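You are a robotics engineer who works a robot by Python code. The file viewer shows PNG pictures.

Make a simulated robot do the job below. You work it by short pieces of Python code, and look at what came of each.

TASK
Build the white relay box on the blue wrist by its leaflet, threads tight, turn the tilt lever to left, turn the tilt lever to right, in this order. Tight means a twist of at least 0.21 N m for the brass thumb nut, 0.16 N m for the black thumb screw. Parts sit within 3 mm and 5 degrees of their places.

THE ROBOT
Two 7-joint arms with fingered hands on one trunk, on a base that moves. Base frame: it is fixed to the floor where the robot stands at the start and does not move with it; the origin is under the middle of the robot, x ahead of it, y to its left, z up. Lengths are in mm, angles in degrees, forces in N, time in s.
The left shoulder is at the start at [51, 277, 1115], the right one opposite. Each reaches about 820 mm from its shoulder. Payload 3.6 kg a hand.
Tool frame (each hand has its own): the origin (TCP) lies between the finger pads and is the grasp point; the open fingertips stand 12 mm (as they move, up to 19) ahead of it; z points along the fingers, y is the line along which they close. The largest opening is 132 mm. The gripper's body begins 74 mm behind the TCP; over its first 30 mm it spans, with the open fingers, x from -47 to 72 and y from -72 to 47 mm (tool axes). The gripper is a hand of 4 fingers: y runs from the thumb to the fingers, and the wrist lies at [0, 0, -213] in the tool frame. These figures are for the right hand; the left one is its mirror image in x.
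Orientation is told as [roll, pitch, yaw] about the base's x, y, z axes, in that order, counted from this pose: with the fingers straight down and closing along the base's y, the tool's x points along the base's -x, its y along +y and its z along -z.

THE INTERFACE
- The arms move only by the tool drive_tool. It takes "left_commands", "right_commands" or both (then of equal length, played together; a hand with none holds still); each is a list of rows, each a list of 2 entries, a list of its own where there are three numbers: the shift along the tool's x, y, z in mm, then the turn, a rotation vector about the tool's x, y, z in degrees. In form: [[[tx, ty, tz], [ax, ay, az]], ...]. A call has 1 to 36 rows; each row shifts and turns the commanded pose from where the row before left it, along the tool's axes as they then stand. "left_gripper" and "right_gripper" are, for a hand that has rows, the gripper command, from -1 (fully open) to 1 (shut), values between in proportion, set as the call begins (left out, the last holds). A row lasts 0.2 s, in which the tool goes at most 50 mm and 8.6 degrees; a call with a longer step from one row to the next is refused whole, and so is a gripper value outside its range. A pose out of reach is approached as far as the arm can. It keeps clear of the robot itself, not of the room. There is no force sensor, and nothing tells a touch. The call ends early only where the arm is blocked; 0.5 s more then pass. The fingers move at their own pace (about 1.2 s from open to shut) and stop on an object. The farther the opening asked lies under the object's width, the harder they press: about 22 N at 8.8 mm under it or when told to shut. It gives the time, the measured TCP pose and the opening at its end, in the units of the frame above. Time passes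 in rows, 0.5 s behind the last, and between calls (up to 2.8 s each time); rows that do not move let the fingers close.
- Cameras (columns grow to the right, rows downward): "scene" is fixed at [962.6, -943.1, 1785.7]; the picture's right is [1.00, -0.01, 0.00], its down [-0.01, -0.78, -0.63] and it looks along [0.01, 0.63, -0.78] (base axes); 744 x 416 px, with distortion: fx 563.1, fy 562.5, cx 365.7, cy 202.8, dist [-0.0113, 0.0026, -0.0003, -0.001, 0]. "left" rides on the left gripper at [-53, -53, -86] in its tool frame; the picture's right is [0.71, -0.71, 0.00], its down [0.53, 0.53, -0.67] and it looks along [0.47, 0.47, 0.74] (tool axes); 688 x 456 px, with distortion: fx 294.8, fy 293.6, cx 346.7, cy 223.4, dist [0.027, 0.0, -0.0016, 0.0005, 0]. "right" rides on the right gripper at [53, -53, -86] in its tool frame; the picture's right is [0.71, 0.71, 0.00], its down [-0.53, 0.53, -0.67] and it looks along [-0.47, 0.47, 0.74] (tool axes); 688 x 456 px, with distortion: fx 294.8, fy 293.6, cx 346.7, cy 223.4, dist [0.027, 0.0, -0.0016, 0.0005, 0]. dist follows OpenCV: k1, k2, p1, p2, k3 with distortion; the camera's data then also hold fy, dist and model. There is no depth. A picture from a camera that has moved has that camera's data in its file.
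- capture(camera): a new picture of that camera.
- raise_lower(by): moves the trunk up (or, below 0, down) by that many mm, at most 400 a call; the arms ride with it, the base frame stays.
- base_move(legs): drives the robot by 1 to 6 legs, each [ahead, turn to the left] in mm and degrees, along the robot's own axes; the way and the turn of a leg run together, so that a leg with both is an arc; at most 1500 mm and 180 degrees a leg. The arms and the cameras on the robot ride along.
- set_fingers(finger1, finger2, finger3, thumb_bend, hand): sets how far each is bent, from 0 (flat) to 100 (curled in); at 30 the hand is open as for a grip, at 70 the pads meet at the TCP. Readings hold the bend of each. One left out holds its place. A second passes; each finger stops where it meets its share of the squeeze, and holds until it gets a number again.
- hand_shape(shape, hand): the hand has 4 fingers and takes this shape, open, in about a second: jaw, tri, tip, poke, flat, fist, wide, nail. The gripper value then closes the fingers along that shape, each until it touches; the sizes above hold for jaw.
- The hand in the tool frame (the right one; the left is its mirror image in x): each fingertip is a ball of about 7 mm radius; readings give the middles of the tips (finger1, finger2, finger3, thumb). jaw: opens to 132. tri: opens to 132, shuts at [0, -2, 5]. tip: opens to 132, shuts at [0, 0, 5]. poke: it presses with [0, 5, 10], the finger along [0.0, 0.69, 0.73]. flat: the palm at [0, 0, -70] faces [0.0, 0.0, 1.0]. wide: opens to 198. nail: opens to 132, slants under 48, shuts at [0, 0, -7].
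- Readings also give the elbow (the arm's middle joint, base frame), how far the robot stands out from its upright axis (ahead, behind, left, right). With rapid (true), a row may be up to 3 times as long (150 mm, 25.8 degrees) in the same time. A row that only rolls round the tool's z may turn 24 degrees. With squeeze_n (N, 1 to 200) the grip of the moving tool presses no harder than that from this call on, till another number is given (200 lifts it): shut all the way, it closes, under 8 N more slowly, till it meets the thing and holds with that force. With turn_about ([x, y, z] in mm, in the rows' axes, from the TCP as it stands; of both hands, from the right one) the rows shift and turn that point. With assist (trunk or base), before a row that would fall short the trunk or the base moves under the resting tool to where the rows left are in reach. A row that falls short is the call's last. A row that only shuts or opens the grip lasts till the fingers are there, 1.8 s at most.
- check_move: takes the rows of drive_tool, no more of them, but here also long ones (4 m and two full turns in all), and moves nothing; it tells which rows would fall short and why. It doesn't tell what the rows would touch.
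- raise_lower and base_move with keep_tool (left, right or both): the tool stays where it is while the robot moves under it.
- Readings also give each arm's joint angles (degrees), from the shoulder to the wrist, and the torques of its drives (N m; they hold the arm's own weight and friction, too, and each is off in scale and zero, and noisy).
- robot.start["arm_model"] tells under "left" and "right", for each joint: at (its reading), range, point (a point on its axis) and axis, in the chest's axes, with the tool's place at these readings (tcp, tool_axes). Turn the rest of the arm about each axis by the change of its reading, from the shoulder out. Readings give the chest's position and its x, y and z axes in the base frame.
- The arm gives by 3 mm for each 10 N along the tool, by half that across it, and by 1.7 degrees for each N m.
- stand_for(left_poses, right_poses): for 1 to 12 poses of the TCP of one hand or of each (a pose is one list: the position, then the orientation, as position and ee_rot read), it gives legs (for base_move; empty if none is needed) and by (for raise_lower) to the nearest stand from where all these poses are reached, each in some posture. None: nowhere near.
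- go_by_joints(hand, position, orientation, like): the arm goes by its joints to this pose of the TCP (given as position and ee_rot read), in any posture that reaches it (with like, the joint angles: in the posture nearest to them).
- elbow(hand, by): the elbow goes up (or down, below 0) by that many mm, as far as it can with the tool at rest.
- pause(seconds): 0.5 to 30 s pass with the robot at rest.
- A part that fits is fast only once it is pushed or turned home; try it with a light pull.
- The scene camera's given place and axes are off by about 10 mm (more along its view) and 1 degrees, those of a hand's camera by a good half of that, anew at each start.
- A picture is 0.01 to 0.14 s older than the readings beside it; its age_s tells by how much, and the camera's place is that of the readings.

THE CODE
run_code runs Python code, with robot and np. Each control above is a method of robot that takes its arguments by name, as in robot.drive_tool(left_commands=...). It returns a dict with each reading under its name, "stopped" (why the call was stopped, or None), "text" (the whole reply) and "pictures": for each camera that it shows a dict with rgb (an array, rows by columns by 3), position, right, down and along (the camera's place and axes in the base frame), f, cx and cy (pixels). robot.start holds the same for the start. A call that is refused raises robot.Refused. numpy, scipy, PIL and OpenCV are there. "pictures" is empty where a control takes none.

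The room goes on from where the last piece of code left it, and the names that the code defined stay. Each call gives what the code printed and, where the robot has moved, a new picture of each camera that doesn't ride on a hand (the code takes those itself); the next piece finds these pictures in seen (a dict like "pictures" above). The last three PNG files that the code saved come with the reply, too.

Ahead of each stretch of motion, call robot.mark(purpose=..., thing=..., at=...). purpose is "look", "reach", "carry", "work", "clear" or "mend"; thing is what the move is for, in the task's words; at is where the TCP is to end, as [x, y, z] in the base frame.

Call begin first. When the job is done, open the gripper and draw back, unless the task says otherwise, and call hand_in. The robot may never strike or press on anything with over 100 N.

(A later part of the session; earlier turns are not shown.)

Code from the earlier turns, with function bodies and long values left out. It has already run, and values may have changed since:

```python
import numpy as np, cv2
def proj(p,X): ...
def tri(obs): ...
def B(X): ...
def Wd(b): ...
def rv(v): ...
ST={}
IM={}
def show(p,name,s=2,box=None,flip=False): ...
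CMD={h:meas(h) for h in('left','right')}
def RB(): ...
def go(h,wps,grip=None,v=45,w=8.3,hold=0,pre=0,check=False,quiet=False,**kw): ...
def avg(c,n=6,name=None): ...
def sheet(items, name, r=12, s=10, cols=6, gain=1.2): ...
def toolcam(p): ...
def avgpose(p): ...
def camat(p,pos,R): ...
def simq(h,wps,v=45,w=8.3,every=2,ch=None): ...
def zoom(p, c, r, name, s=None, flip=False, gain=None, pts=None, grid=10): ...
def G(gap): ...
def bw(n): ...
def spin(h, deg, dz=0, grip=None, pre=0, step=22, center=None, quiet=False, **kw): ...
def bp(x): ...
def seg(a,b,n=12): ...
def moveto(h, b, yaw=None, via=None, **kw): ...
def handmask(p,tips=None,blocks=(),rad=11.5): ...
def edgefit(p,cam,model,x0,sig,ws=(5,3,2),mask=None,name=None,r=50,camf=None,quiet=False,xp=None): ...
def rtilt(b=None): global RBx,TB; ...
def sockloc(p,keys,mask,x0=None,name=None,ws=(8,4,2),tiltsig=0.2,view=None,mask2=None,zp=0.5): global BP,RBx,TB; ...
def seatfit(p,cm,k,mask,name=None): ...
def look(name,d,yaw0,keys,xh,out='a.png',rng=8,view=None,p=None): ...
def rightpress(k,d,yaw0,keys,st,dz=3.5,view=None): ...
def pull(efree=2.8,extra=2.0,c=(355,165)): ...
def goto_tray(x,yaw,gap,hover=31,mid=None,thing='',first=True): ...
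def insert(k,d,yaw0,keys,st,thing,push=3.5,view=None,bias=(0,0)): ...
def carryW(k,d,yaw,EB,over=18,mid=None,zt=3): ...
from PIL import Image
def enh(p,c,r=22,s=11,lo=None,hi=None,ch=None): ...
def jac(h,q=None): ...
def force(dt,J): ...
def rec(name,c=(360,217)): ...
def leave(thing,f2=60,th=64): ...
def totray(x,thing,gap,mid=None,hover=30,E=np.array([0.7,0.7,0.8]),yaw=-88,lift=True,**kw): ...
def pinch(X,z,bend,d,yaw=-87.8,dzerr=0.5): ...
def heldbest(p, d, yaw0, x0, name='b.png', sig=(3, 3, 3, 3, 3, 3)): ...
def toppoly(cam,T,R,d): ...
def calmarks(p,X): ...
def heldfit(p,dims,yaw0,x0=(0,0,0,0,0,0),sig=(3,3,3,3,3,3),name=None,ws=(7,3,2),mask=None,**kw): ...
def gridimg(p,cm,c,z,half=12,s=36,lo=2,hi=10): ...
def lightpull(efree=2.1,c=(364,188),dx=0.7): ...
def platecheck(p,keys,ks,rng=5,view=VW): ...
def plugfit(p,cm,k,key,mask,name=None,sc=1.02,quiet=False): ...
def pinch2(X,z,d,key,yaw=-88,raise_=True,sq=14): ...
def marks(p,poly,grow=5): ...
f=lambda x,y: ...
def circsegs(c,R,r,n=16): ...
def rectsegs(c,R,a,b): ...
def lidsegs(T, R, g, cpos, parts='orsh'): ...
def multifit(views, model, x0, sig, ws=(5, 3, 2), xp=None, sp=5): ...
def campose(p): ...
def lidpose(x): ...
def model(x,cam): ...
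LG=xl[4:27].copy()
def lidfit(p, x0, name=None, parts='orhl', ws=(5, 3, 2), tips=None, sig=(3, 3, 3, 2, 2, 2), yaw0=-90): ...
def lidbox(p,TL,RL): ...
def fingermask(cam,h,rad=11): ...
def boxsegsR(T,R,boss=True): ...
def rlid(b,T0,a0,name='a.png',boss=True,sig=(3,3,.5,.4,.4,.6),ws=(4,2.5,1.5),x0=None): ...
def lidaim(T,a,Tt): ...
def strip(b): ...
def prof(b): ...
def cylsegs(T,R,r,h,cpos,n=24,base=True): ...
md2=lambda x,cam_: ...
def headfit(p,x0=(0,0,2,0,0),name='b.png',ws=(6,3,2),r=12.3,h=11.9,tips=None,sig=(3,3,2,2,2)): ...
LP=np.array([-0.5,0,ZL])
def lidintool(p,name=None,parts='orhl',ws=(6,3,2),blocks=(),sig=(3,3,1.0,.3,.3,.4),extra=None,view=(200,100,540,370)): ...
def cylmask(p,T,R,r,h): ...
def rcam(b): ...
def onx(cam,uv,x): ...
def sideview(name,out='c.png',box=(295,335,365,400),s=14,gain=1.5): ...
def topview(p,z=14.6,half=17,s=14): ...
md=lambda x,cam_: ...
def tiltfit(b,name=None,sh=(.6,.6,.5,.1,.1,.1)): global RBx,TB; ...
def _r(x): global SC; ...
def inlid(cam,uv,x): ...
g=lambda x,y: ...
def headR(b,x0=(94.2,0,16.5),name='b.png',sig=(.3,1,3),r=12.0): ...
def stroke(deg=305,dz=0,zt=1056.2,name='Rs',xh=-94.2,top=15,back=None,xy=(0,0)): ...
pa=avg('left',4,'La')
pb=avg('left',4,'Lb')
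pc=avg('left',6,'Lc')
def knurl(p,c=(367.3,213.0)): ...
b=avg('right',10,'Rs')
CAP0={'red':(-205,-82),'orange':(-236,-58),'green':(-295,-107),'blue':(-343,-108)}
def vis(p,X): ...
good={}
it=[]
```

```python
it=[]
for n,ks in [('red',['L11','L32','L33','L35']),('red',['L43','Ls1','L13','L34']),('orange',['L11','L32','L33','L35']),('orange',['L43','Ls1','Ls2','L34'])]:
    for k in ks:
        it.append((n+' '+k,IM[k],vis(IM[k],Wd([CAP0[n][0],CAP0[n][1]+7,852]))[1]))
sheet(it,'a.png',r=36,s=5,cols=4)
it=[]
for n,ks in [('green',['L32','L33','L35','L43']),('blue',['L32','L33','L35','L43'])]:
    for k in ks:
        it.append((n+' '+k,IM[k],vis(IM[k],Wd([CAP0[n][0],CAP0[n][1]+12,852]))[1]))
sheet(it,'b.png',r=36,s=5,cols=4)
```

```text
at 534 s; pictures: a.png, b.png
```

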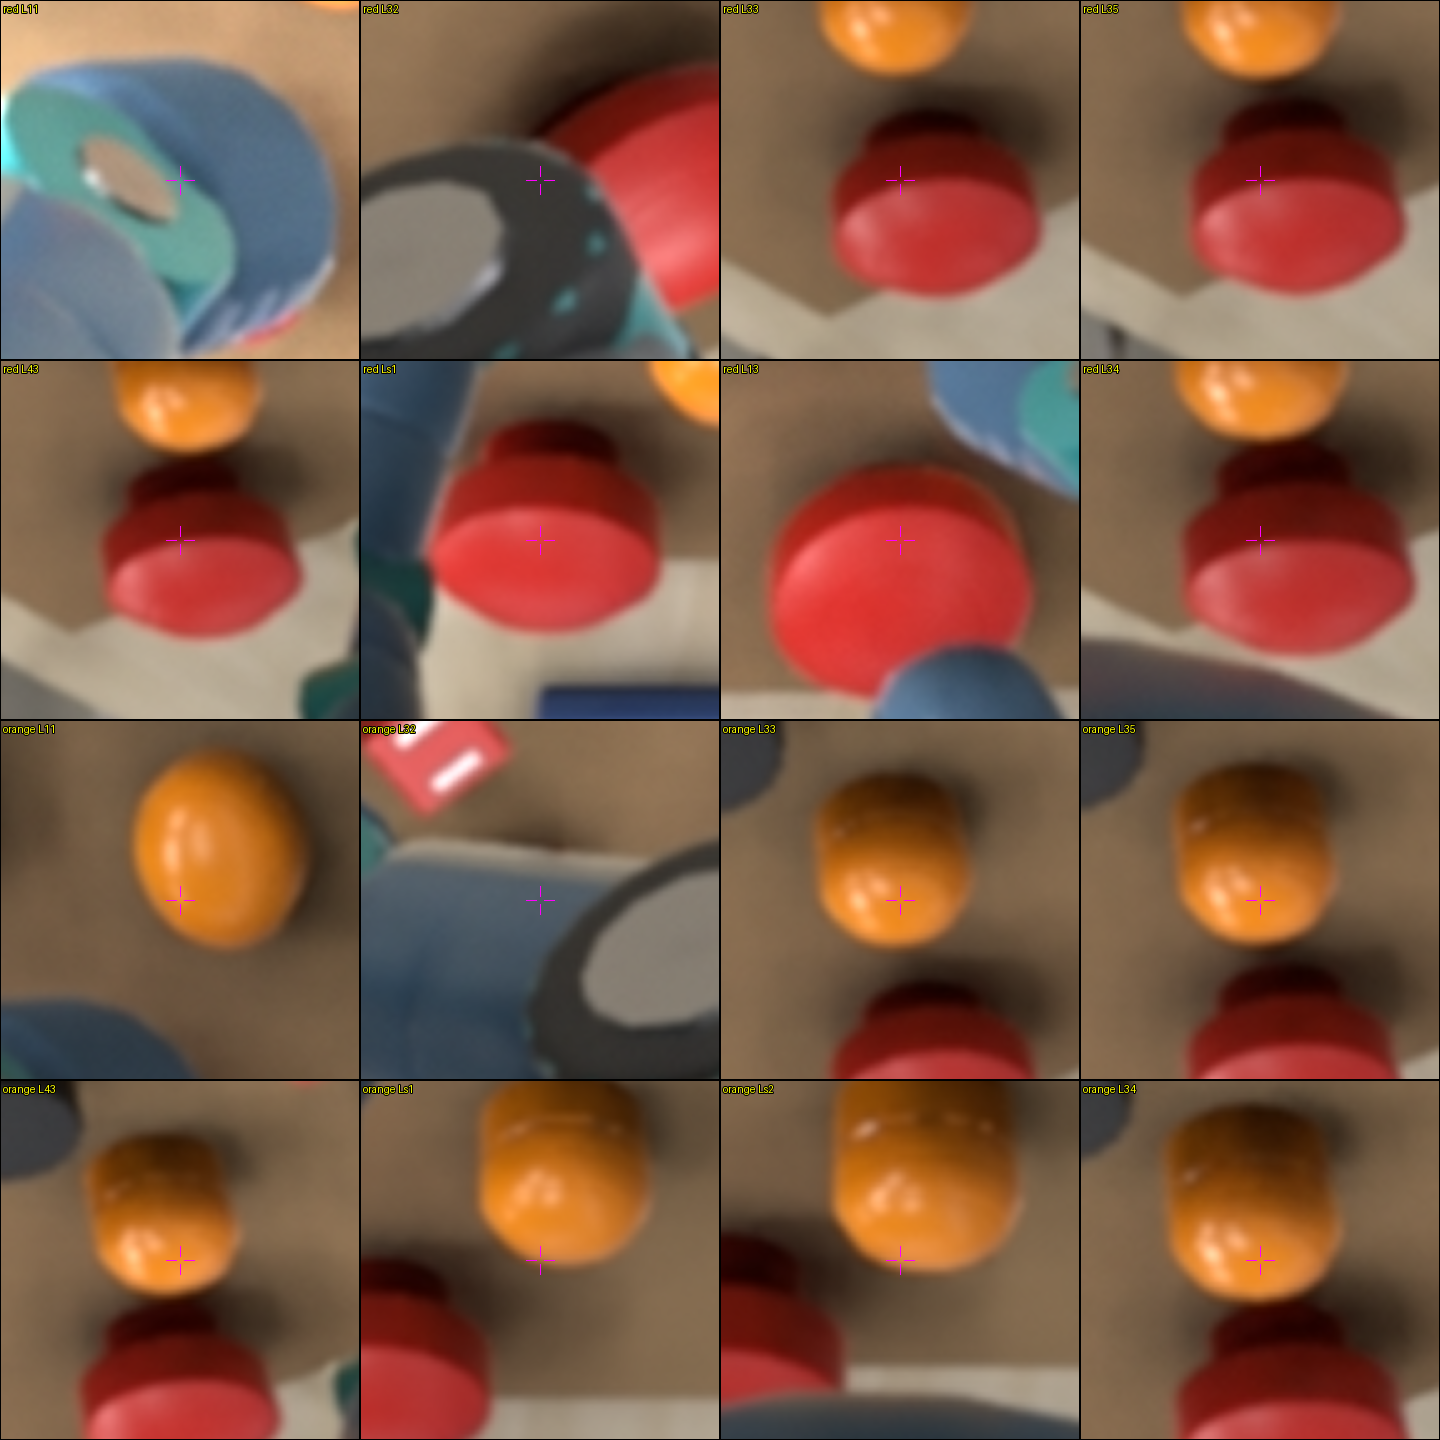

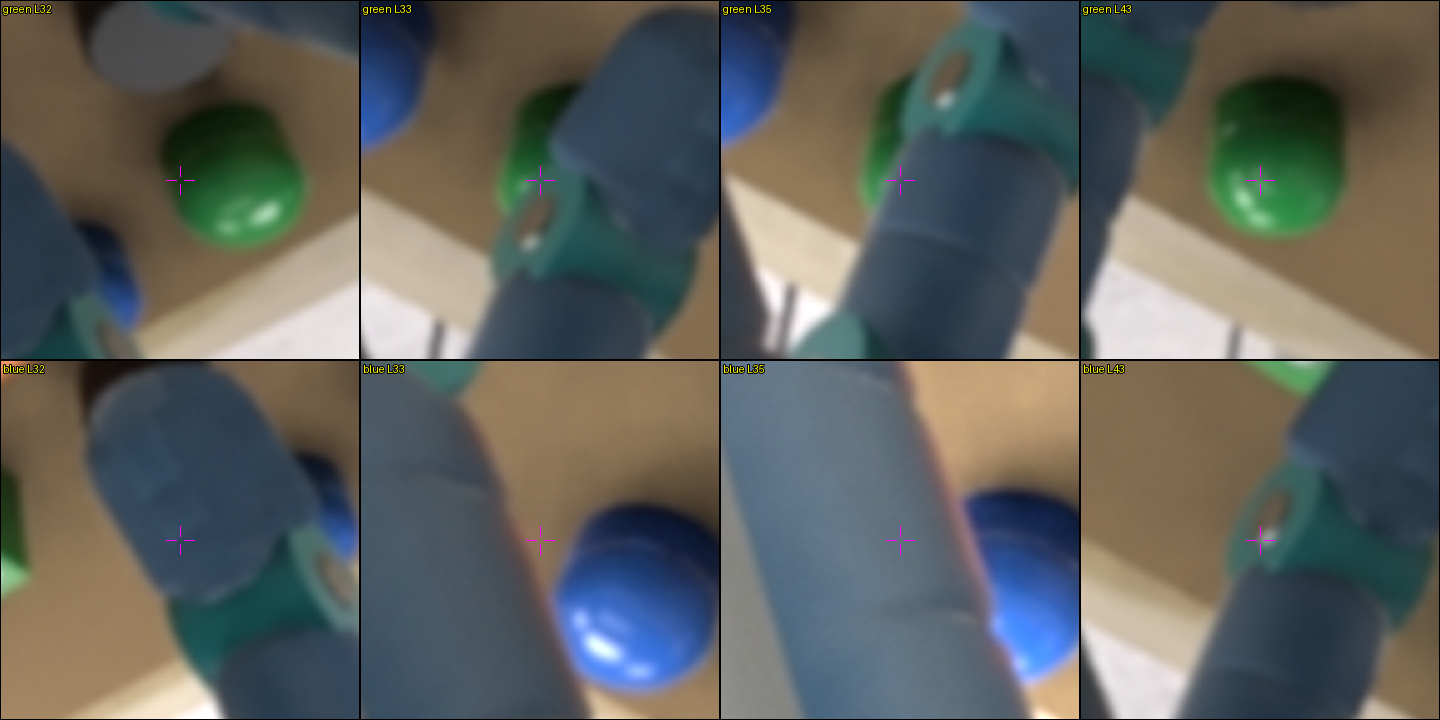

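```python
def silsegs(T,R,prof,cpos,n=36):
    # silhouette of a convex solid of revolution, prof=[(r,z)], base centre T, axis R[:,2]
    prof=np.array(prof,float);c=R.T@(cpos-T);mid=np.array([0,0,prof[:,1].mean()]);w=mid-c;D=np.linalg.norm(w);w/=D
    e1=np.cross(w,[0,0,1.]);e1/=np.linalg.norm(e1)+1e-9;e2=np.cross(w,e1);P=[]
    for t in np.linspace(0,2*np.pi,n,endpoint=False)+np.pi/n:
        d=np.cos(t)*e1+np.sin(t)*e2;s=0
        for it in range(3):
            nn=d-s*w;h=np.hypot(nn[0],nn[1])+1e-9;k=np.argmax(prof[:,0]*h+prof[:,1]*nn[2])
            X=np.array([prof[k,0]*nn[0]/h,prof[k,0]*nn[1]/h,prof[k,1]]);s=((X-c)@d)/((X-c)@w)
        P.append(T+R@X)
    return list(zip(P,P[1:]+P[:1]))
def domeprof(r,h1,h):
    return [(r,0)]+[(r*np.cos(t),h1+(h-h1)*np.sin(t)) for t in np.linspace(0,np.pi/2,25)]
def arcsegs(T,R,r,cpos,k=0.9,n=8):
    d=R.T@(cpos-T);az=np.arctan2(d[1],d[0]);D=np.hypot(d[0],d[1]);w=np.arccos(min(0.99,r/D))*k
    P=[T+R@[r*np.cos(t),r*np.sin(t),0] for t in az+np.linspace(-w,w,n+1)];return list(zip(P,P[1:]))
def mushsegs(T,R,g,cpos,neck=True):
    r1,h1,r2,h2,h3=g
    prof=[(r2,h1)]+[(r2*s,h2+(h3-h2)*(1-s*s)) for s in np.linspace(1,0,25)]
    S=silsegs(T,R,prof,cpos)+arcsegs(T+R[:,2]*h2,R,r2,cpos)
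    if neck:S+=arcsegs(T,R,r1,cpos,0.6)
    return S
I3=np.eye(3)
def ccam(p): return camat(p,*avgpose(p))
def fitworld(keys,md,x0,sig,ws=(8,4,2),name='a.png',r=36,s=5):
    V=[(IM[k],(lambda c:lambda x:c)(ccam(IM[k])),None) for k in keys]
    x=multifit(V,md,x0,sig,ws,sp=2);print(x.round(2))
    T=2*r*s;out=Image.new('RGB',(T*min(4,len(keys)),T*((len(keys)+3)//4)))
    for i,(p,cf,_) in enumerate(V):
        pts=np.concatenate([proj(cf(x),seg(a,b,3)) for a,b in md(x,cf(x))]);zoom(p,(pts.min(0)+pts.max(0))/2,r,'t.png',s=s,pts=pts);out.paste(Image.open('t.png'),((i%4)*T,(i//4)*T))
    out.save(name);return x
import io,contextlib
mdD=lambda x,cam:silsegs(Wd([x[0],x[1],x[2]]),I3,domeprof(*x[3:6]),np.array(cam['position']))
mdM=lambda x,cam:mushsegs(Wd([x[0],x[1],x[2]]),I3,x[3:8],np.array(cam['position']))
X,e=tri([(ccam(IM['L11']),proj(IM['L11'],Wd([-236,-51,852]))[0]+[8,-10]),(ccam(IM['L33']),proj(IM['L33'],Wd([-236,-51,852]))[0]+[-1.5,-8])]);print(B(X),e)
c=B(X)
xo=fitworld(['L11','L33','L35','L43','Ls1','Ls2','L34'],mdD,[c[0],c[1],838.5,11.5,14,22],[5,5,1,3,4,4],name='a.png')
```

```text
[-243.41  -55.75  847.89] [0.2, 0.2]
n [62, 81, 76, 77, 37, 76, 77] inl 380 rms 0.41
[-242.72  -55.82  838.76   10.99   13.02   21.3 ]
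t.png px = (239,15) + xy/5
t.png px = (358,221) + xy/5
t.png px = (359,241) + xy/5
t.png px = (393,259) + xy/5
t.png px = (329,248) + xy/5
t.png px = (330,283) + xy/5
t.png px = (362,268) + xy/5
at 534 s; pictures: t.png, a.png
```

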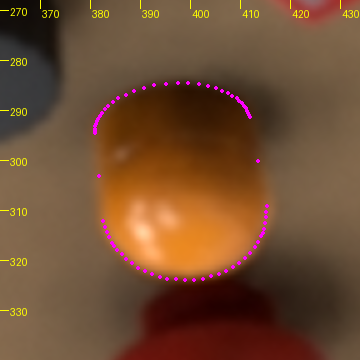

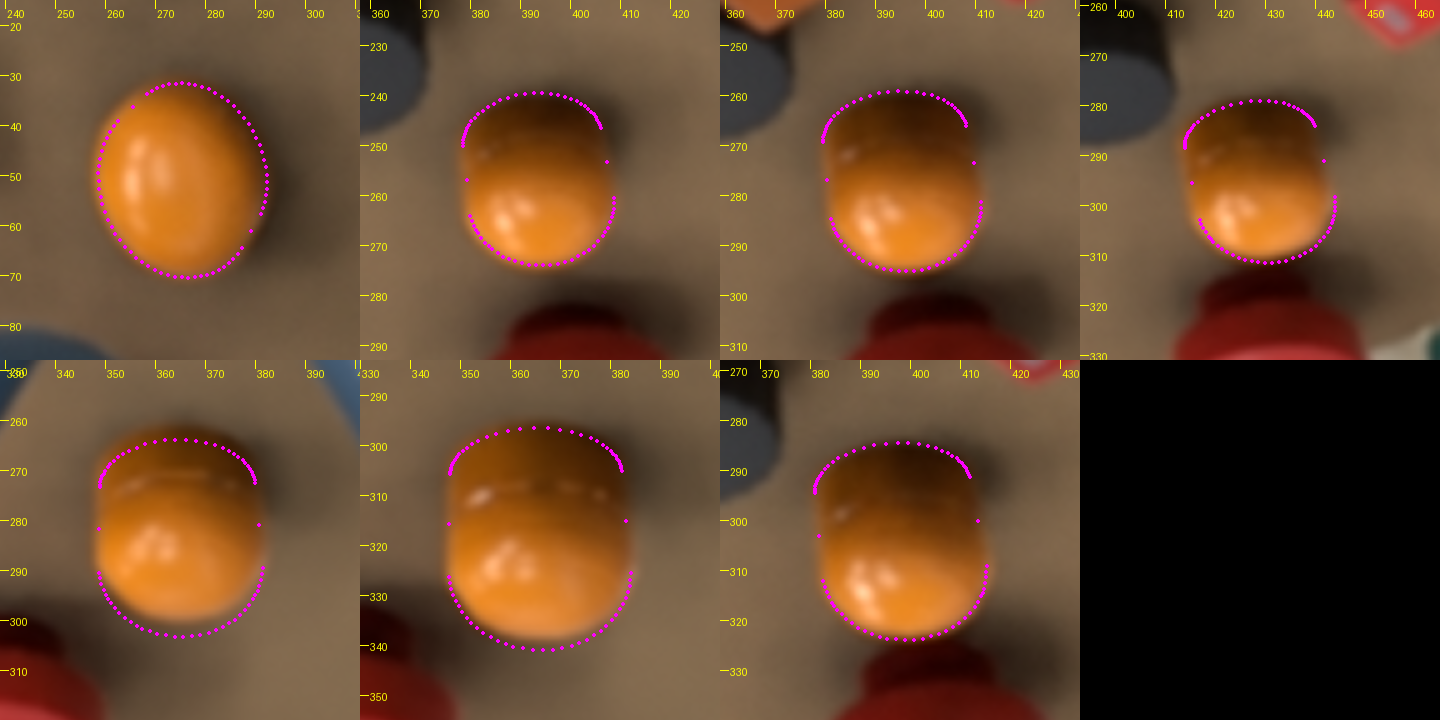

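```python
def fitworld(keys,md,x0,sig,ws=(8,4,2),name='a.png',r=36,s=5):
    V=[(IM[k],(lambda c:lambda x:c)(ccam(IM[k])),None) for k in keys]
    x=multifit(V,md,x0,sig,ws,sp=2);print(x.round(2))
    T=2*r*s;out=Image.new('RGB',(T*min(4,len(keys)),T*((len(keys)+3)//4)))
    for i,(p,cf,_) in enumerate(V):
        pts=np.concatenate([proj(cf(x),seg(a,b,3)) for a,b in md(x,cf(x))])
        with contextlib.redirect_stdout(io.StringIO()):zoom(p,(pts.min(0)+pts.max(0))/2,r,name,s=s,pts=pts)
        out.paste(Image.open(name),((i%4)*T,(i//4)*T))
    out.save(name);return x
def ctr(k,n,dv,off): return (ccam(IM[k]),proj(IM[k],Wd([CAP0[n][0],CAP0[n][1]+dv,852]))[0]+np.array(off))
X,e=tri([ctr('L13','red',7,(4,7)),ctr('L33','red',7,(7,7))]);c=B(X);print(c,e)
xm=fitworld(['L13','L33','L35','L43','Ls1','L34'],mdM,[c[0],c[1],838.5,11,10,17,20,24],[5,5,.7,3,4,3,4,4],name='a.png')
X,e=tri([ctr('L13','green',0,(28,6)),ctr('L43','green',12,(3,-4))]);c=B(X);print(c,e)
xg=fitworld(['L13','L19','L32','L43'],mdD,[c[0],c[1],838.5,11,13,21.3],[5,5,.7,1,2,2],name='b.png',r=45,s=4)
X,e=tri([ctr('L19','blue',0,(33,1)),ctr('L33','blue',12,(20,12))]);c=B(X);print(c,e)
xb=fitworld(['L19','L33'],mdD,[c[0],c[1],838.5,11,13,21.3],[5,5,.7,1,2,2],name='c.png',r=45,s=4)
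```

```text
[-202.23  -80.09  857.46] [0.5, 0.5]
n [102, 108, 110, 104, 32, 115] inl 458 rms 0.40
[-197.89  -82.72  839.14   10.56   10.83   17.47   19.62   27.23]
[-294.63 -102.53  847.69] [0.8, 0.8]
n [51, 90, 73, 81] inl 239 rms 0.35
[-294.33 -102.81  838.48   10.93   12.96   19.97]
[-332.75 -108.25  848.72] [0.0, 0.0]
n [81, 79] inl 139 rms 0.35
[-332.08 -110.02  838.82   11.43   10.51   21.67]
at 534 s; pictures: a.png, b.png, c.png
```

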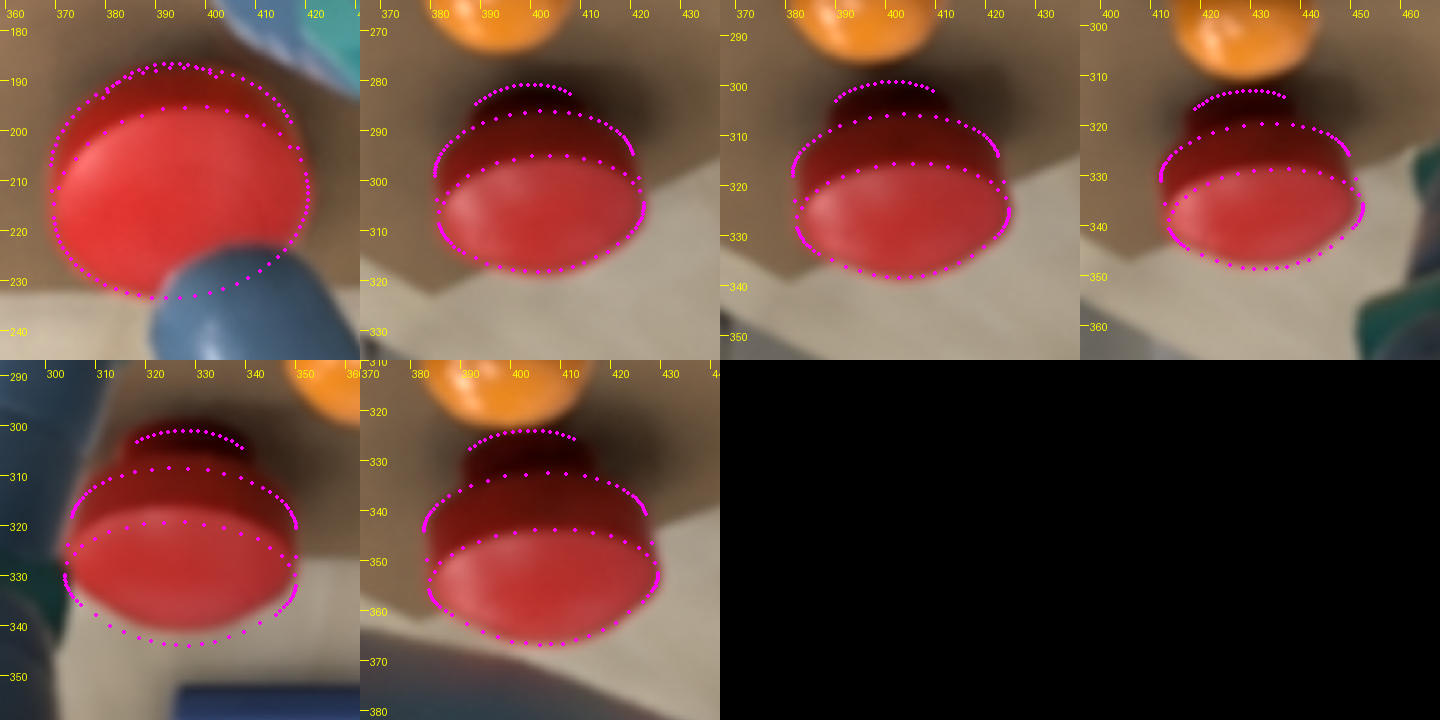

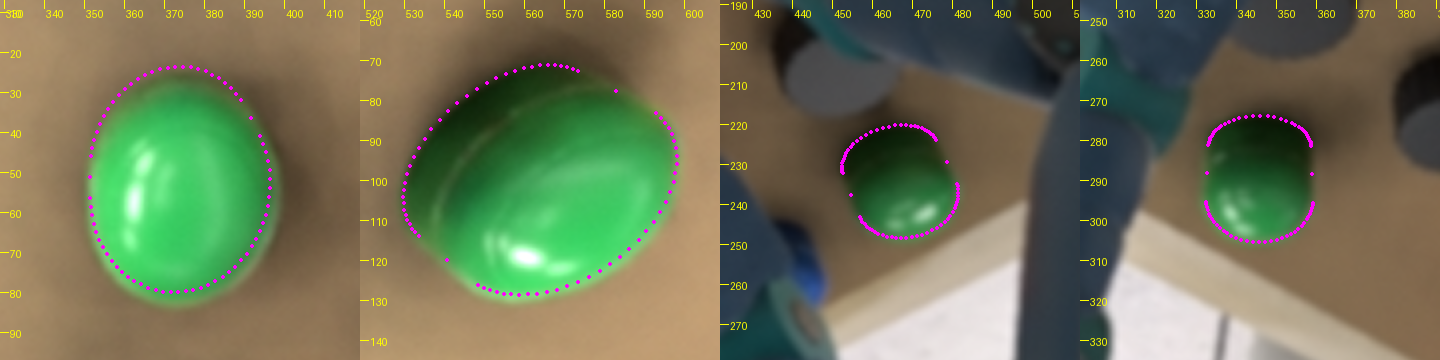

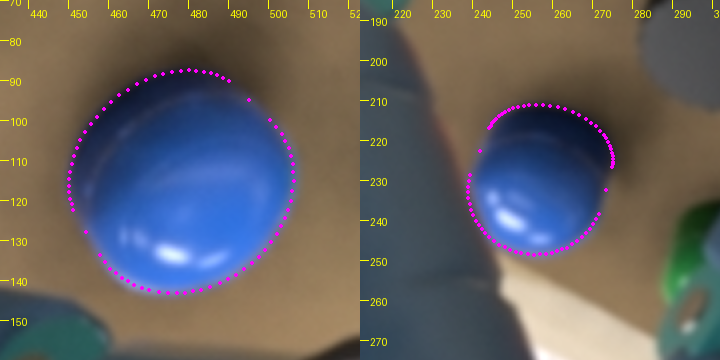

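```python
CAPS={'red':np.array([-198.0,-82.7]),'orange':np.array([-242.7,-55.8]),'green':np.array([-294.3,-102.8]),'blue':np.array([-332.1,-110.0])}
print(ST['left_elbow'] if 'left_elbow' in ST else [k for k in ST])
```

```text
[840.7, -178.9, 1341.4]
at 534 s; pictures: none, as the robot has not moved
```

```python
Wr=[((90,15,1084),-145+360-0),((-20,16,1100),-115),((-130,14,1100),-85),((-215,5,1075),-60),((-222,-35,1000),-30),((-205,-75,935),5),((-198,-82.7,895),30)]
Wr[0]=((90,15,1084),-130)
simq('left',Wr,v=45,w=12,every=1)
```

```text
1 [  90.   15. 1084.] [  93.   11.  -84.   94.  -89.   78. -120.] 0.0 [-193.   35. 1354.] 373
2 [  53.   15. 1089.] [  93.   18.  -84.  101.  -90.   78. -114.] 0.0 [-229.   40. 1361.] 373
3 [  17.   16. 1095.] [  92.   24.  -84.  108.  -90.   78. -109.] 0.0 [-266.   41. 1367.] 376
4 [ -20.   16. 1100.] [  91.   31.  -84.  114.  -90.   78. -105.] 0.0 [-302.   37. 1373.] 381
5 [ -57.   15. 1100.] [ 89.  38. -85. 120. -91.  77. -96.] 0.0 [-339.   29. 1376.] 384
6 [ -93.   15. 1100.] [ 88.  45. -85. 124. -92.  77. -89.] 0.0 [-375.   17. 1379.] 384
7 [-130.   14. 1100.] [ 86.  52. -86. 128. -92.  76. -82.] 0.0 [-411.   -1. 1382.] 383
8 [-158.   11. 1092.] [ 84.  57. -87. 131. -94.  75. -76.] 0.0 [-437.  -17. 1380.] 380
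9 [-187.    8. 1083.] [ 82.  62. -88. 133. -96.  74. -71.] 0.0 [-461.  -36. 1378.] 376
10 [-215.    5. 1075.] [ 80.  68. -89. 134. -97.  73. -67.] 0.0 [-483.  -57. 1377.] 373
11 [-217.   -8. 1050.] [  76.   67.  -91.  136. -103.   71.  -54.] 0.0 [-485.  -57. 1361.] 371
12 [-220.  -22. 1025.] [  72.   66.  -92.  137. -109.   71.  -42.] 0.0 [-487.  -59. 1342.] 372
13 [-222.  -35. 1000.] [  68.   65.  -93.  137. -115.   70.  -30.] 0.0 [-489.  -62. 1321.] 374
14 [-216.  -48.  978.] [  63.   62.  -94.  137. -120.   71.  -16.] 0.0 [-485.  -62. 1297.] 380
15 [-211.  -62.  957.] [  58.   60.  -94.  136. -126.   73.   -2.] 0.0 [-482.  -65. 1272.] 387
16 [-205.  -75.  935.] [  53.   57.  -93.  135. -131.   74.   10.] 0.0 [-478.  -72. 1245.] 394
17 [-203.  -78.  922.] [  50.   56.  -92.  133. -133.   75.   18.] 0.0 [-476.  -78. 1230.] 394
18 [-200.  -80.  908.] [  47.   54.  -91.  132. -135.   75.   25.] 0.0 [-474.  -84. 1215.] 396
19 [-198.  -83.  895.] [  44.   53.  -90.  130. -137.   75.   32.] 0.0 [-472.  -92. 1201.] 397
at 534 s; pictures: none, as the robot has not moved
```

```python
print([j['range'] for j in robot.start['arm_model']['left']['joints']] if 'joints' in robot.start['arm_model']['left'] else robot.start['arm_model']['left'].keys())
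robot.mark(purpose='clear',thing='black thumb screw',at=[float(v) for v in Wd([92,15,1082]).round(0)])
r=go('left',[((94.1,14.8,1064),None,10),((92,15,1082),-128)],grip=G(44),pre=1,squeeze_n=15)
b=avg('right',10,'Rs2');hx=headR(b,(94.2,0,14.8))
show(b['rgb']*1.4,'c.png',4,(220,200,470,420),flip=True)
```

```text
dict_keys(['at', 'range', 'point', 'axis', 'slides', 'tcp', 'tool_axes'])
left joints allow a turn about the tool's z of: [50.0, -290.0]
left B [  92.97   16.7  1084.42] yaw -128.2 err [0.97 1.7  2.42] rot [ 0.18 -0.12 -0.24] read [0.5 1.7 2.7] gap 44.1 q [  94.   11.  -84.   93.  -89.   78. -118.]
n [99] inl 97 rms 0.33
tilt -0.14 shift [ 0.09  1.77  0.3  -0.04  0.08  0.08]
n [33] inl 33 rms 0.23
head top in lid [94.19 -0.32 14.77]
b.png px = (312,310) + xy/16
at 537 s; pictures: scene, b.png, c.png
```

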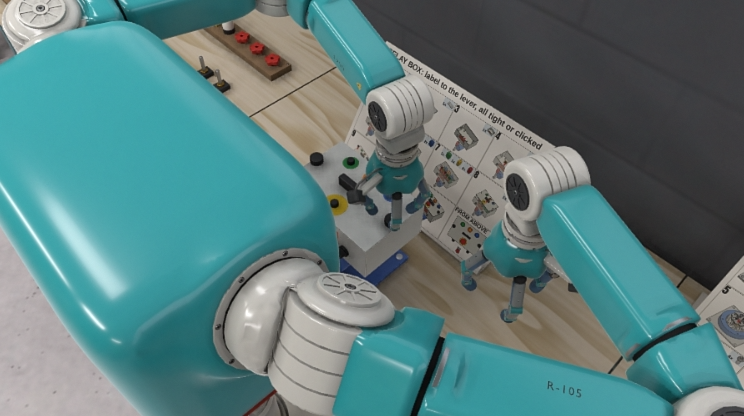

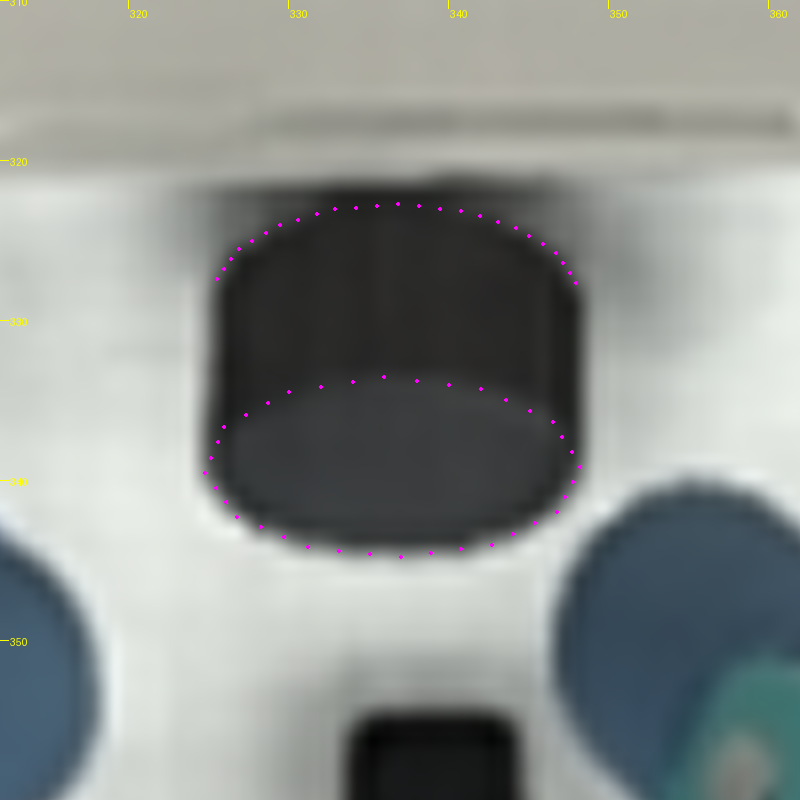

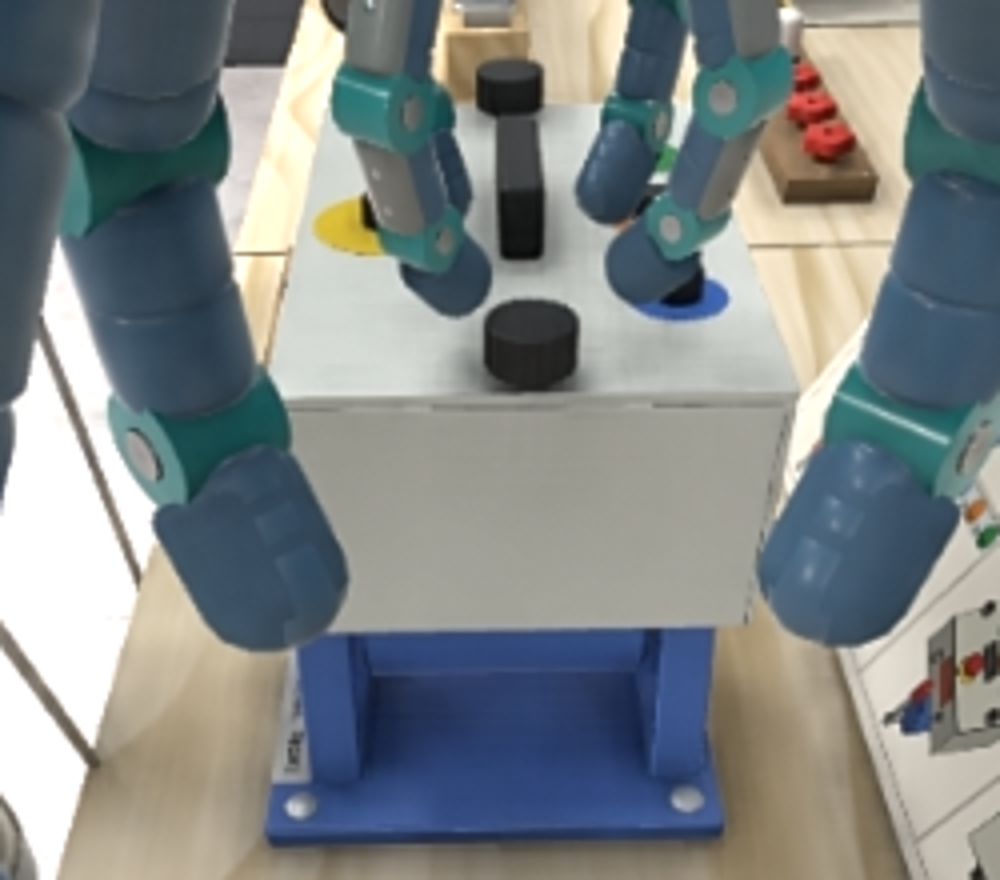

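```python
print(robot.start['arm_model']['left']['range'])
Wr=[((-20,16,1100),-80),((-130,14,1100),-35),((-215,5,1075),0),((-222,-35,1000),25),((-205,-75,935),30),((-199,-83.5,893),30,30)]
r=go('left',Wr,check=True)
```

```text
[[-66.0, 170.0], [-23.0, 147.0], [-147.0, 147.0], [2.0, 144.0], [-164.0, 164.0], [-115.0, 115.0], [-172.0, 172.0]]
25 every row is in reach
left fingertips at the last pose, as now bent (base frame): [[755.0, -220.0, 890.0], [719.0, -238.0, 890.0], [737.0, -273.0, 890.0], [774.0, -256.0, 890.0]]
at 537 s; pictures: scene
```

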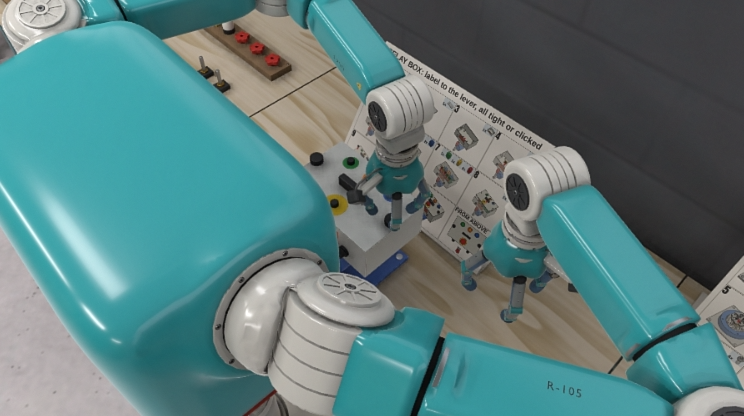

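```python
robot.mark(purpose='reach',thing='red mushroom cap',at=[float(v) for v in Wd([-198,-82.7,859]).round(0)])
r=go('left',Wr,grip=G(50))
p=avg('left',6,'Lc1');show(p['rgb']*1.2,'a.png',2)
GM=[10.8,10.9,17.5,19.8,27.0];GD=[11.0,13.0,21.0]
def capfit(p,kind,base,name='b.png',sig=(3,3,.8,.01,.01),ws=(8,4,2),R=None,g=None,neck=True,extra=None):
    # base centre of the cap in the tool frame
    pos,Rt=avgpose(p);tc=toolcam(p);c0=np.array(tc['position']);T0=Rt.T@(base-pos);R0_=Rt.T@(RB() if R is None else R)
    pose=lambda x:(T0+R0_@x[:3],R0_@rv(np.radians([x[3],x[4],0])))
    md=(lambda x,cam:mushsegs(*pose(x),g or GM,c0,neck)) if kind=='red' else (lambda x,cam:silsegs(*pose(x),domeprof(*(g or GD)),c0))
    mk=handmask(p,rad=9.5)
    x=multifit([(p,lambda x:tc,mk)],md,np.zeros(5),sig,ws,sp=2);T,Rr=pose(x);print('cap shift',x.round(2),'in tool',T.round(2),'B',B(pos+Rt@T).round(2))
    pts=np.concatenate([proj(tc,seg(a,b,3)) for a,b in md(x,tc)])
    if name:zoom(p,(pts.min(0)+pts.max(0))/2,60,name,s=7,pts=pts)
    return T,Rr,B(pos+Rt@T)
T,Rr,c=capfit(p,'red',Wd([*CAPS['red'],838.7]))
```

```text
left joints allow a turn about the tool's z of: [260.0, -190.0]
left B [-196.73  -80.09  895.17] yaw 29.8 err [2.27 3.41 2.17] rot [-0.19 -0.07 -0.21] read [2.5 2.7 2.1] gap 50.2 q [  52.   53.  -98.  129. -136.   70.   37.]
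n [130] inl 96 rms 0.40
cap shift [ 1.9   0.44  0.72  0.   -0.  ] in tool [ 1.99  0.5  55.76] B [-196.1   -82.26  839.42]
b.png px = (306,106) + xy/7
at 543 s; pictures: scene, a.png, b.png
```

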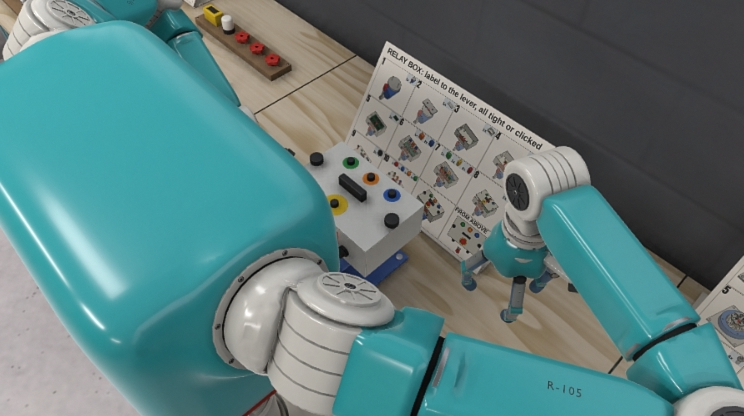

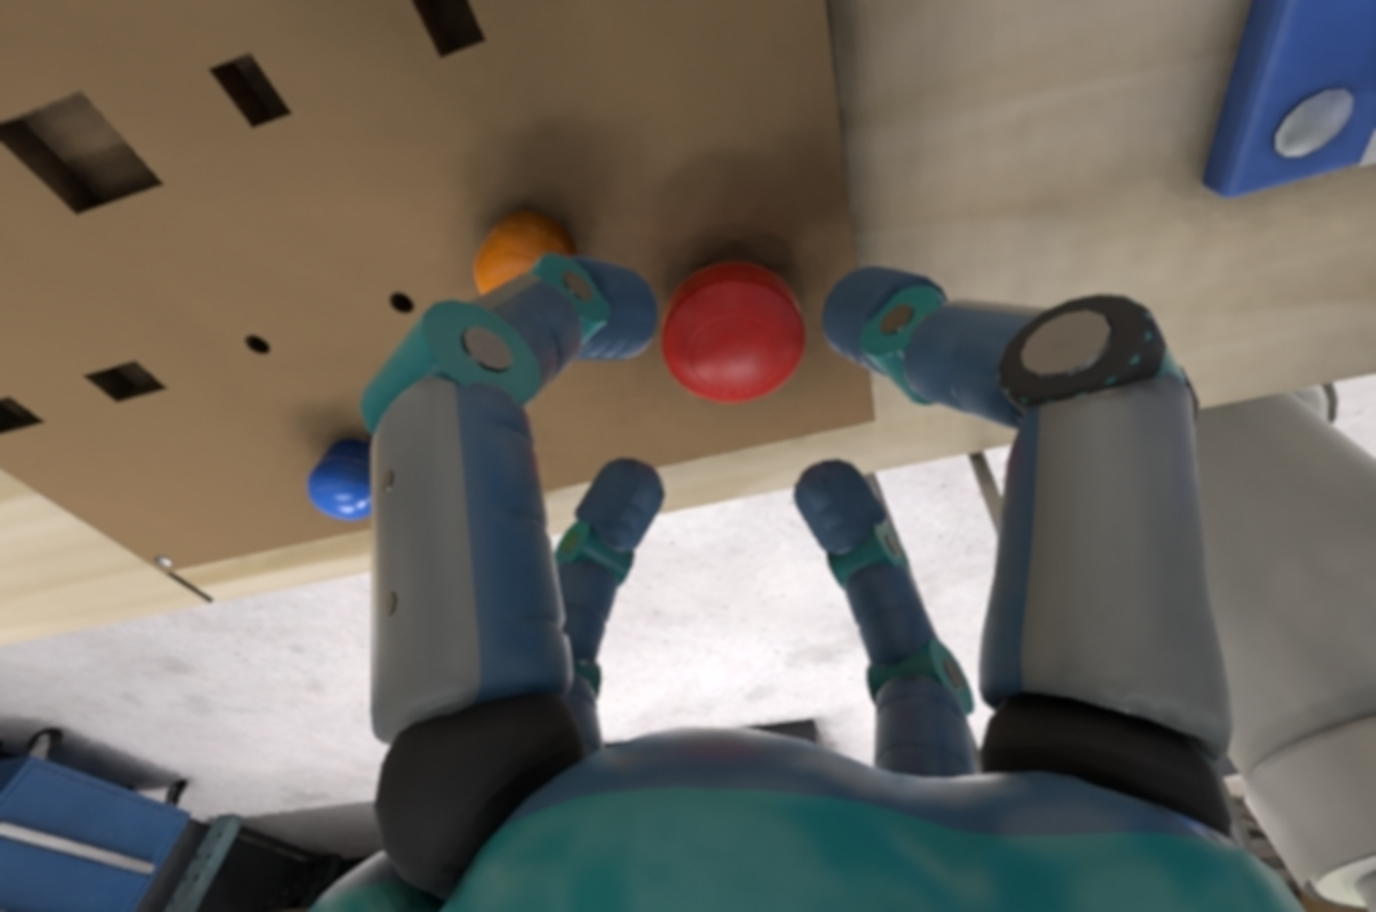

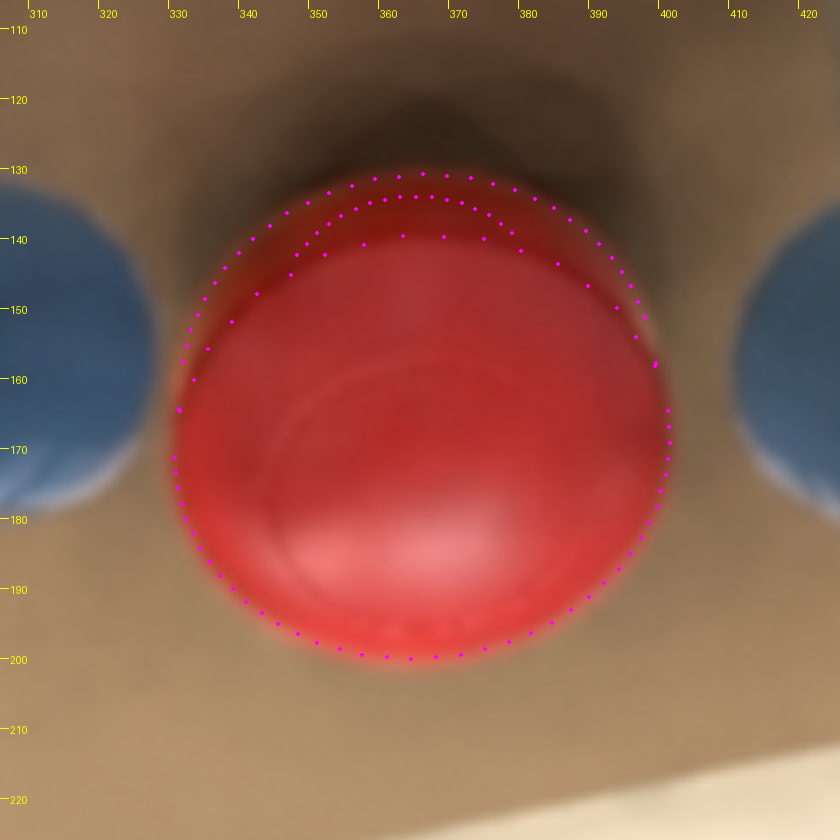

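```python
r=moveto('left',[c[0],c[1],860.5],30,via=14,v=22)
p=avg('left',6,'Lc2');T,Rr,c2=capfit(p,'red',Wd([c[0],c[1],838.8]),ws=(6,3,2))
```

```text
left joints allow a turn about the tool's z of: [260.0, -190.0]
left B [-197.25  -83.73  859.95] yaw 30.3 err [1.13 1.93 1.62] rot [-0.42 -0.09  0.05] read [1.9 0.5 1.2] gap 50.2 q [  48.   50.  -99.  124. -139.   68.   36.]
n [147] inl 121 rms 0.29
cap shift [-1.29  0.02  0.77  0.   -0.  ] in tool [-1.44 -0.67 20.37] B [-197.39  -82.23  839.57]
b.png px = (306,143) + xy/7
at 544 s; pictures: scene, b.png
```

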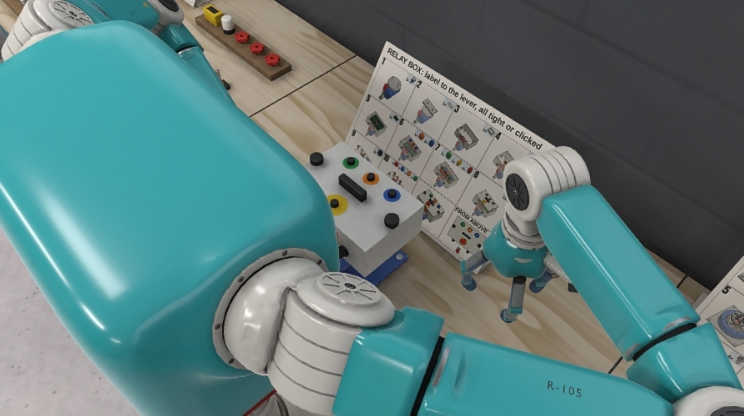

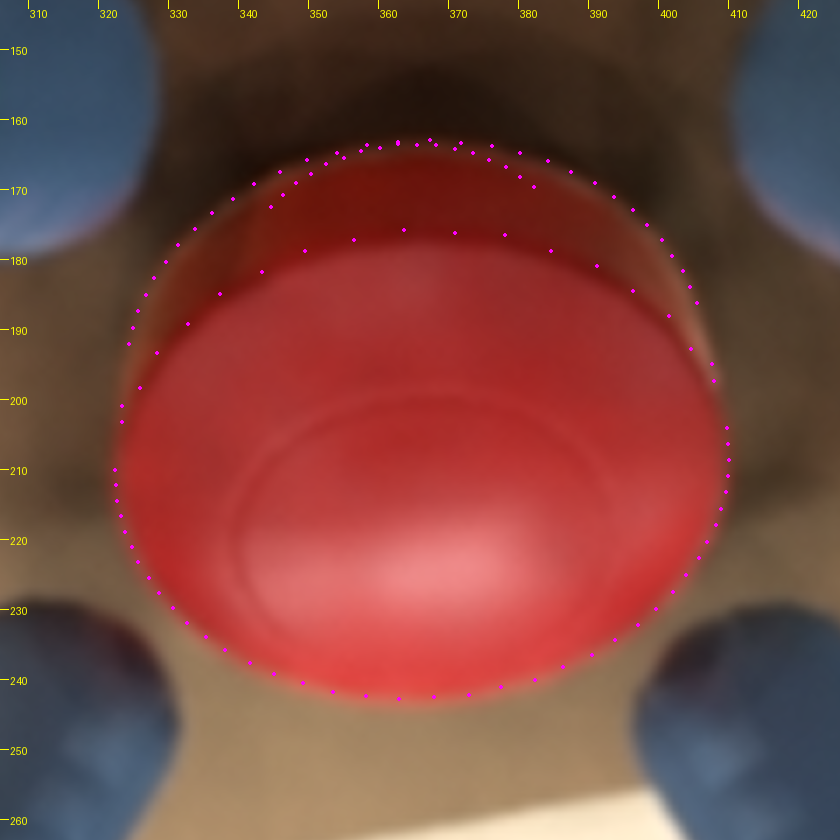

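```python
r=go('left',[(B(CMD['left'][0])+[0,1.0,0.8],None)],grip=G(27),hold=3,squeeze_n=14);print(ST['left_fingertips'])
p=avg('left',6,'Lc3');T,Rr,c3=capfit(p,'red',Wd([c2[0],c2[1],839.2]),ws=(6,3,2),sig=(3,3,1,1.5,1.5),neck=False)
```

```text
left joints allow a turn about the tool's z of: [260.0, -190.0]
left B [-198.51  -82.57  861.06] yaw 30.2 err [-0.13  2.09  1.94] rot [-0.45 -0.13  0.01] read [-0.6  1.7  2.4] gap 35.1 q [  48.   50.  -99.  124. -139.   68.   36.]
[[-20.9, 0.2, 3.7], [0.3, 21.5, 3.3], [21.6, -0.3, 4.0], [0.3, -21.6, 4.1]]
n [75] inl 74 rms 0.47
cap shift [-0.54  0.62  1.98  0.91 -1.06] in tool [-0.63 -1.   19.88] B [-197.93  -81.61  841.18]
b.png px = (308,145) + xy/7
at 545 s; pictures: scene, b.png
```

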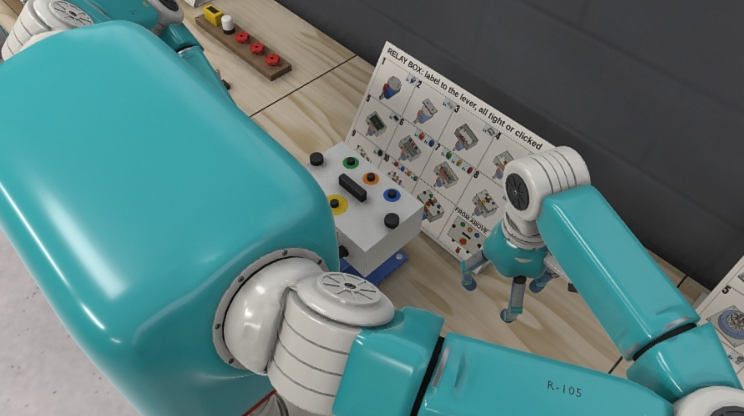

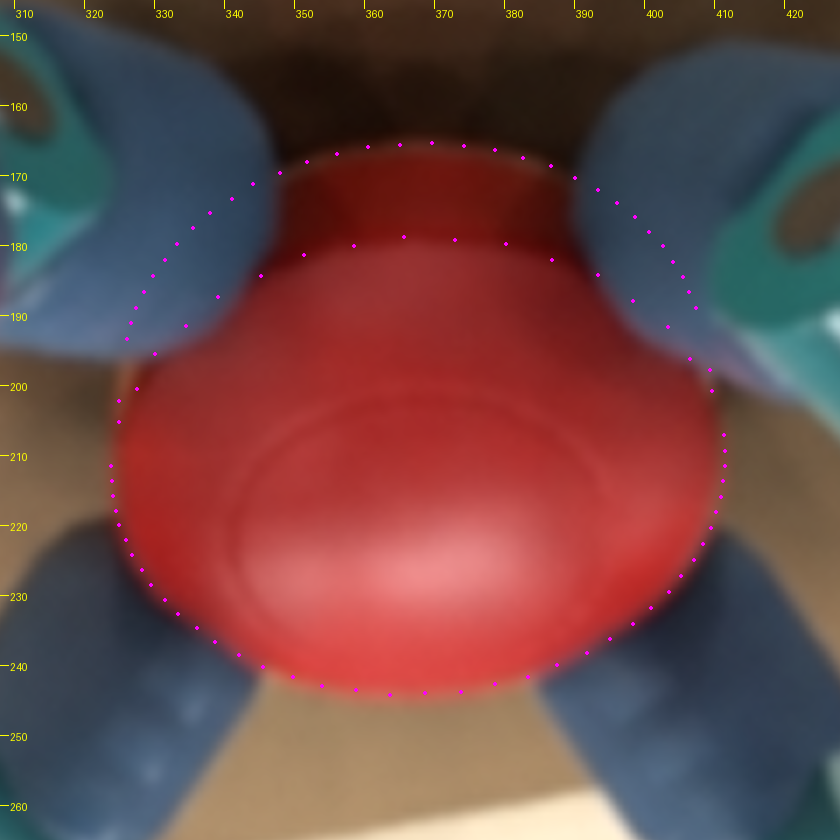

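```python
STEM={'red':(0,-42),'green':(-52,44),'orange':(0,44),'blue':(52,44)}
print(np.round(LG,2))
STEM={k:(LG[2+3*i],LG[3+3*i]) for i,k in enumerate(['red','green','orange','blue'])};print(STEM)
sb=B(bw(LP+[*STEM['red'],0]));print(sb)
Wc=[((-198.4,-84.6,878),30,10),((-205,-75,935),32),((-222,-35,1000),36),((-205,0,1080),40),((-130,0,1105),45),((-35,-24,1102),47),((sb[0]-1.5,sb[1]-1.5,1079),47,25)]
simq('left',Wc)
r=go('left',Wc,check=True)
```

```text
[104.65  69.79   0.   -42.    23.   -52.    44.    14.8    0.    44.    14.8   52.    44.    14.8    6.5   11.     0.     0.3   58.73  13.36  17.79  94.27   2.98]
{'red': (np.float64(0.0), np.float64(-42.0)), 'green': (np.float64(-52.0), np.float64(44.0)), 'orange': (np.float64(0.0), np.float64(44.0)), 'blue': (np.float64(52.0), np.float64(44.0))}
[  -0.11  -28.48 1040.6 ]
1 [-198.  -85.  869.] [  48.   51.  -99.  125. -139.   69.   36.] 0.0 [-459.  -76. 1207.] 394
3 [-202.  -80.  906.] [  52.   54.  -97.  131. -135.   71.   37.] 0.0 [-469.  -71. 1231.] 393
5 [-214.  -55.  968.] [  59.   61.  -92.  136. -123.   73.   37.] 0.0 [-485.  -67. 1280.] 383
7 [-214.  -18. 1040.] [  69.   65.  -85.  137. -107.   75.   35.] 0.0 [-488.  -61. 1334.] 375
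9 [-168.    0. 1092.] [ 77.  59. -80. 133. -96.  81.  43.] 0.0 [-451.  -27. 1356.] 389
11 [ -98.   -8. 1104.] [ 82.  45. -79. 129. -94.  83.  56.] 0.0 [-385.   13. 1352.] 390
13 [ -35.  -24. 1102.] [ 85.  32. -79. 124. -95.  84.  65.] 0.0 [-317.   35. 1345.] 371
15 [  -2.  -30. 1079.] [ 84.  25. -81. 118. -98.  84.  67.] 0.0 [-281.   39. 1328.] 350
15 every row is in reach
left fingertips at the last pose, as now bent (base frame): [[918.0, -335.0, 1077.0], [896.0, -356.0, 1077.0], [918.0, -378.0, 1077.0], [940.0, -357.0, 1077.0]]
at 545 s; pictures: scene
```

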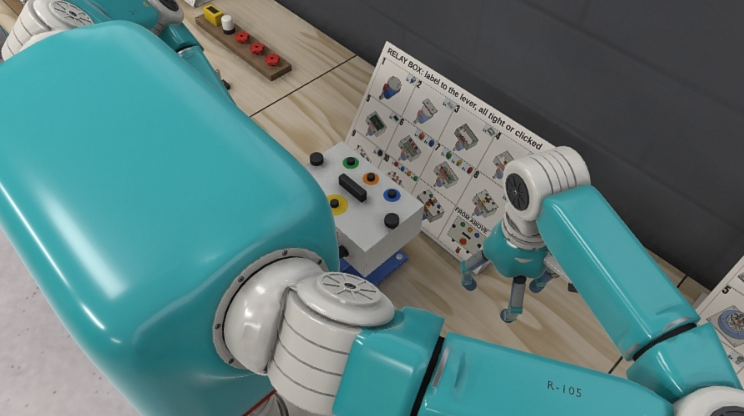

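```python
robot.mark(purpose='carry',thing='red mushroom cap',at=[float(v) for v in Wd([sb[0],sb[1],1060]).round(0)])
r=go('left',Wc);print(ST['left_fingertips'],ST['left_joint torques'])
p=avg('left',6,'Lc4');show(p['rgb']*1.2,'a.png',2)
b=avg('right',10,'Rc4');cR=tiltfit(b)
u=proj(cR,bw(LP+[*STEM['red'],18]))[0];print(u);show(b['rgb']*1.3,'c.png',14,(int(u[0])-35,int(u[1])-30,int(u[0])+35,int(u[1])+40),flip=True)
pos,Rt=avgpose(p);Tc,Rc_,cc=capfit(p,'red',pos+Rt@T,ws=(6,3,2),sig=(2,2,1,1.5,1.5),neck=False)
```

```text
left joints allow a turn about the tool's z of: [240.0, -110.0]
left B [  -0.86  -28.08 1081.15] yaw 47.3 err [0.75 1.9  2.15] rot [-0.12 -0.06  0.28] read [0.2 2.6 2.8] gap 35.0 q [ 85.  25. -82. 119. -96.  83.  67.]
[[-20.9, 0.2, 3.7], [0.3, 21.5, 3.3], [21.6, -0.3, 4.0], [0.3, -21.6, 4.1]] [10.02, 4.16, 8.31, 1.45, 0.11, 0.12, -0.12]
n [186] inl 186 rms 0.26
tilt -0.16 shift [ 0.23  1.89  0.25 -0.06  0.07  0.05]
[373.98 378.46]
n [68] inl 62 rms 0.37
cap shift [-0.58  0.77  0.11  2.15  0.41] in tool [-1.58 -1.17 19.78] B [  -1.2   -26.19 1061.37]
b.png px = (307,144) + xy/7
at 548 s; pictures: scene, a.png, c.png, b.png
```

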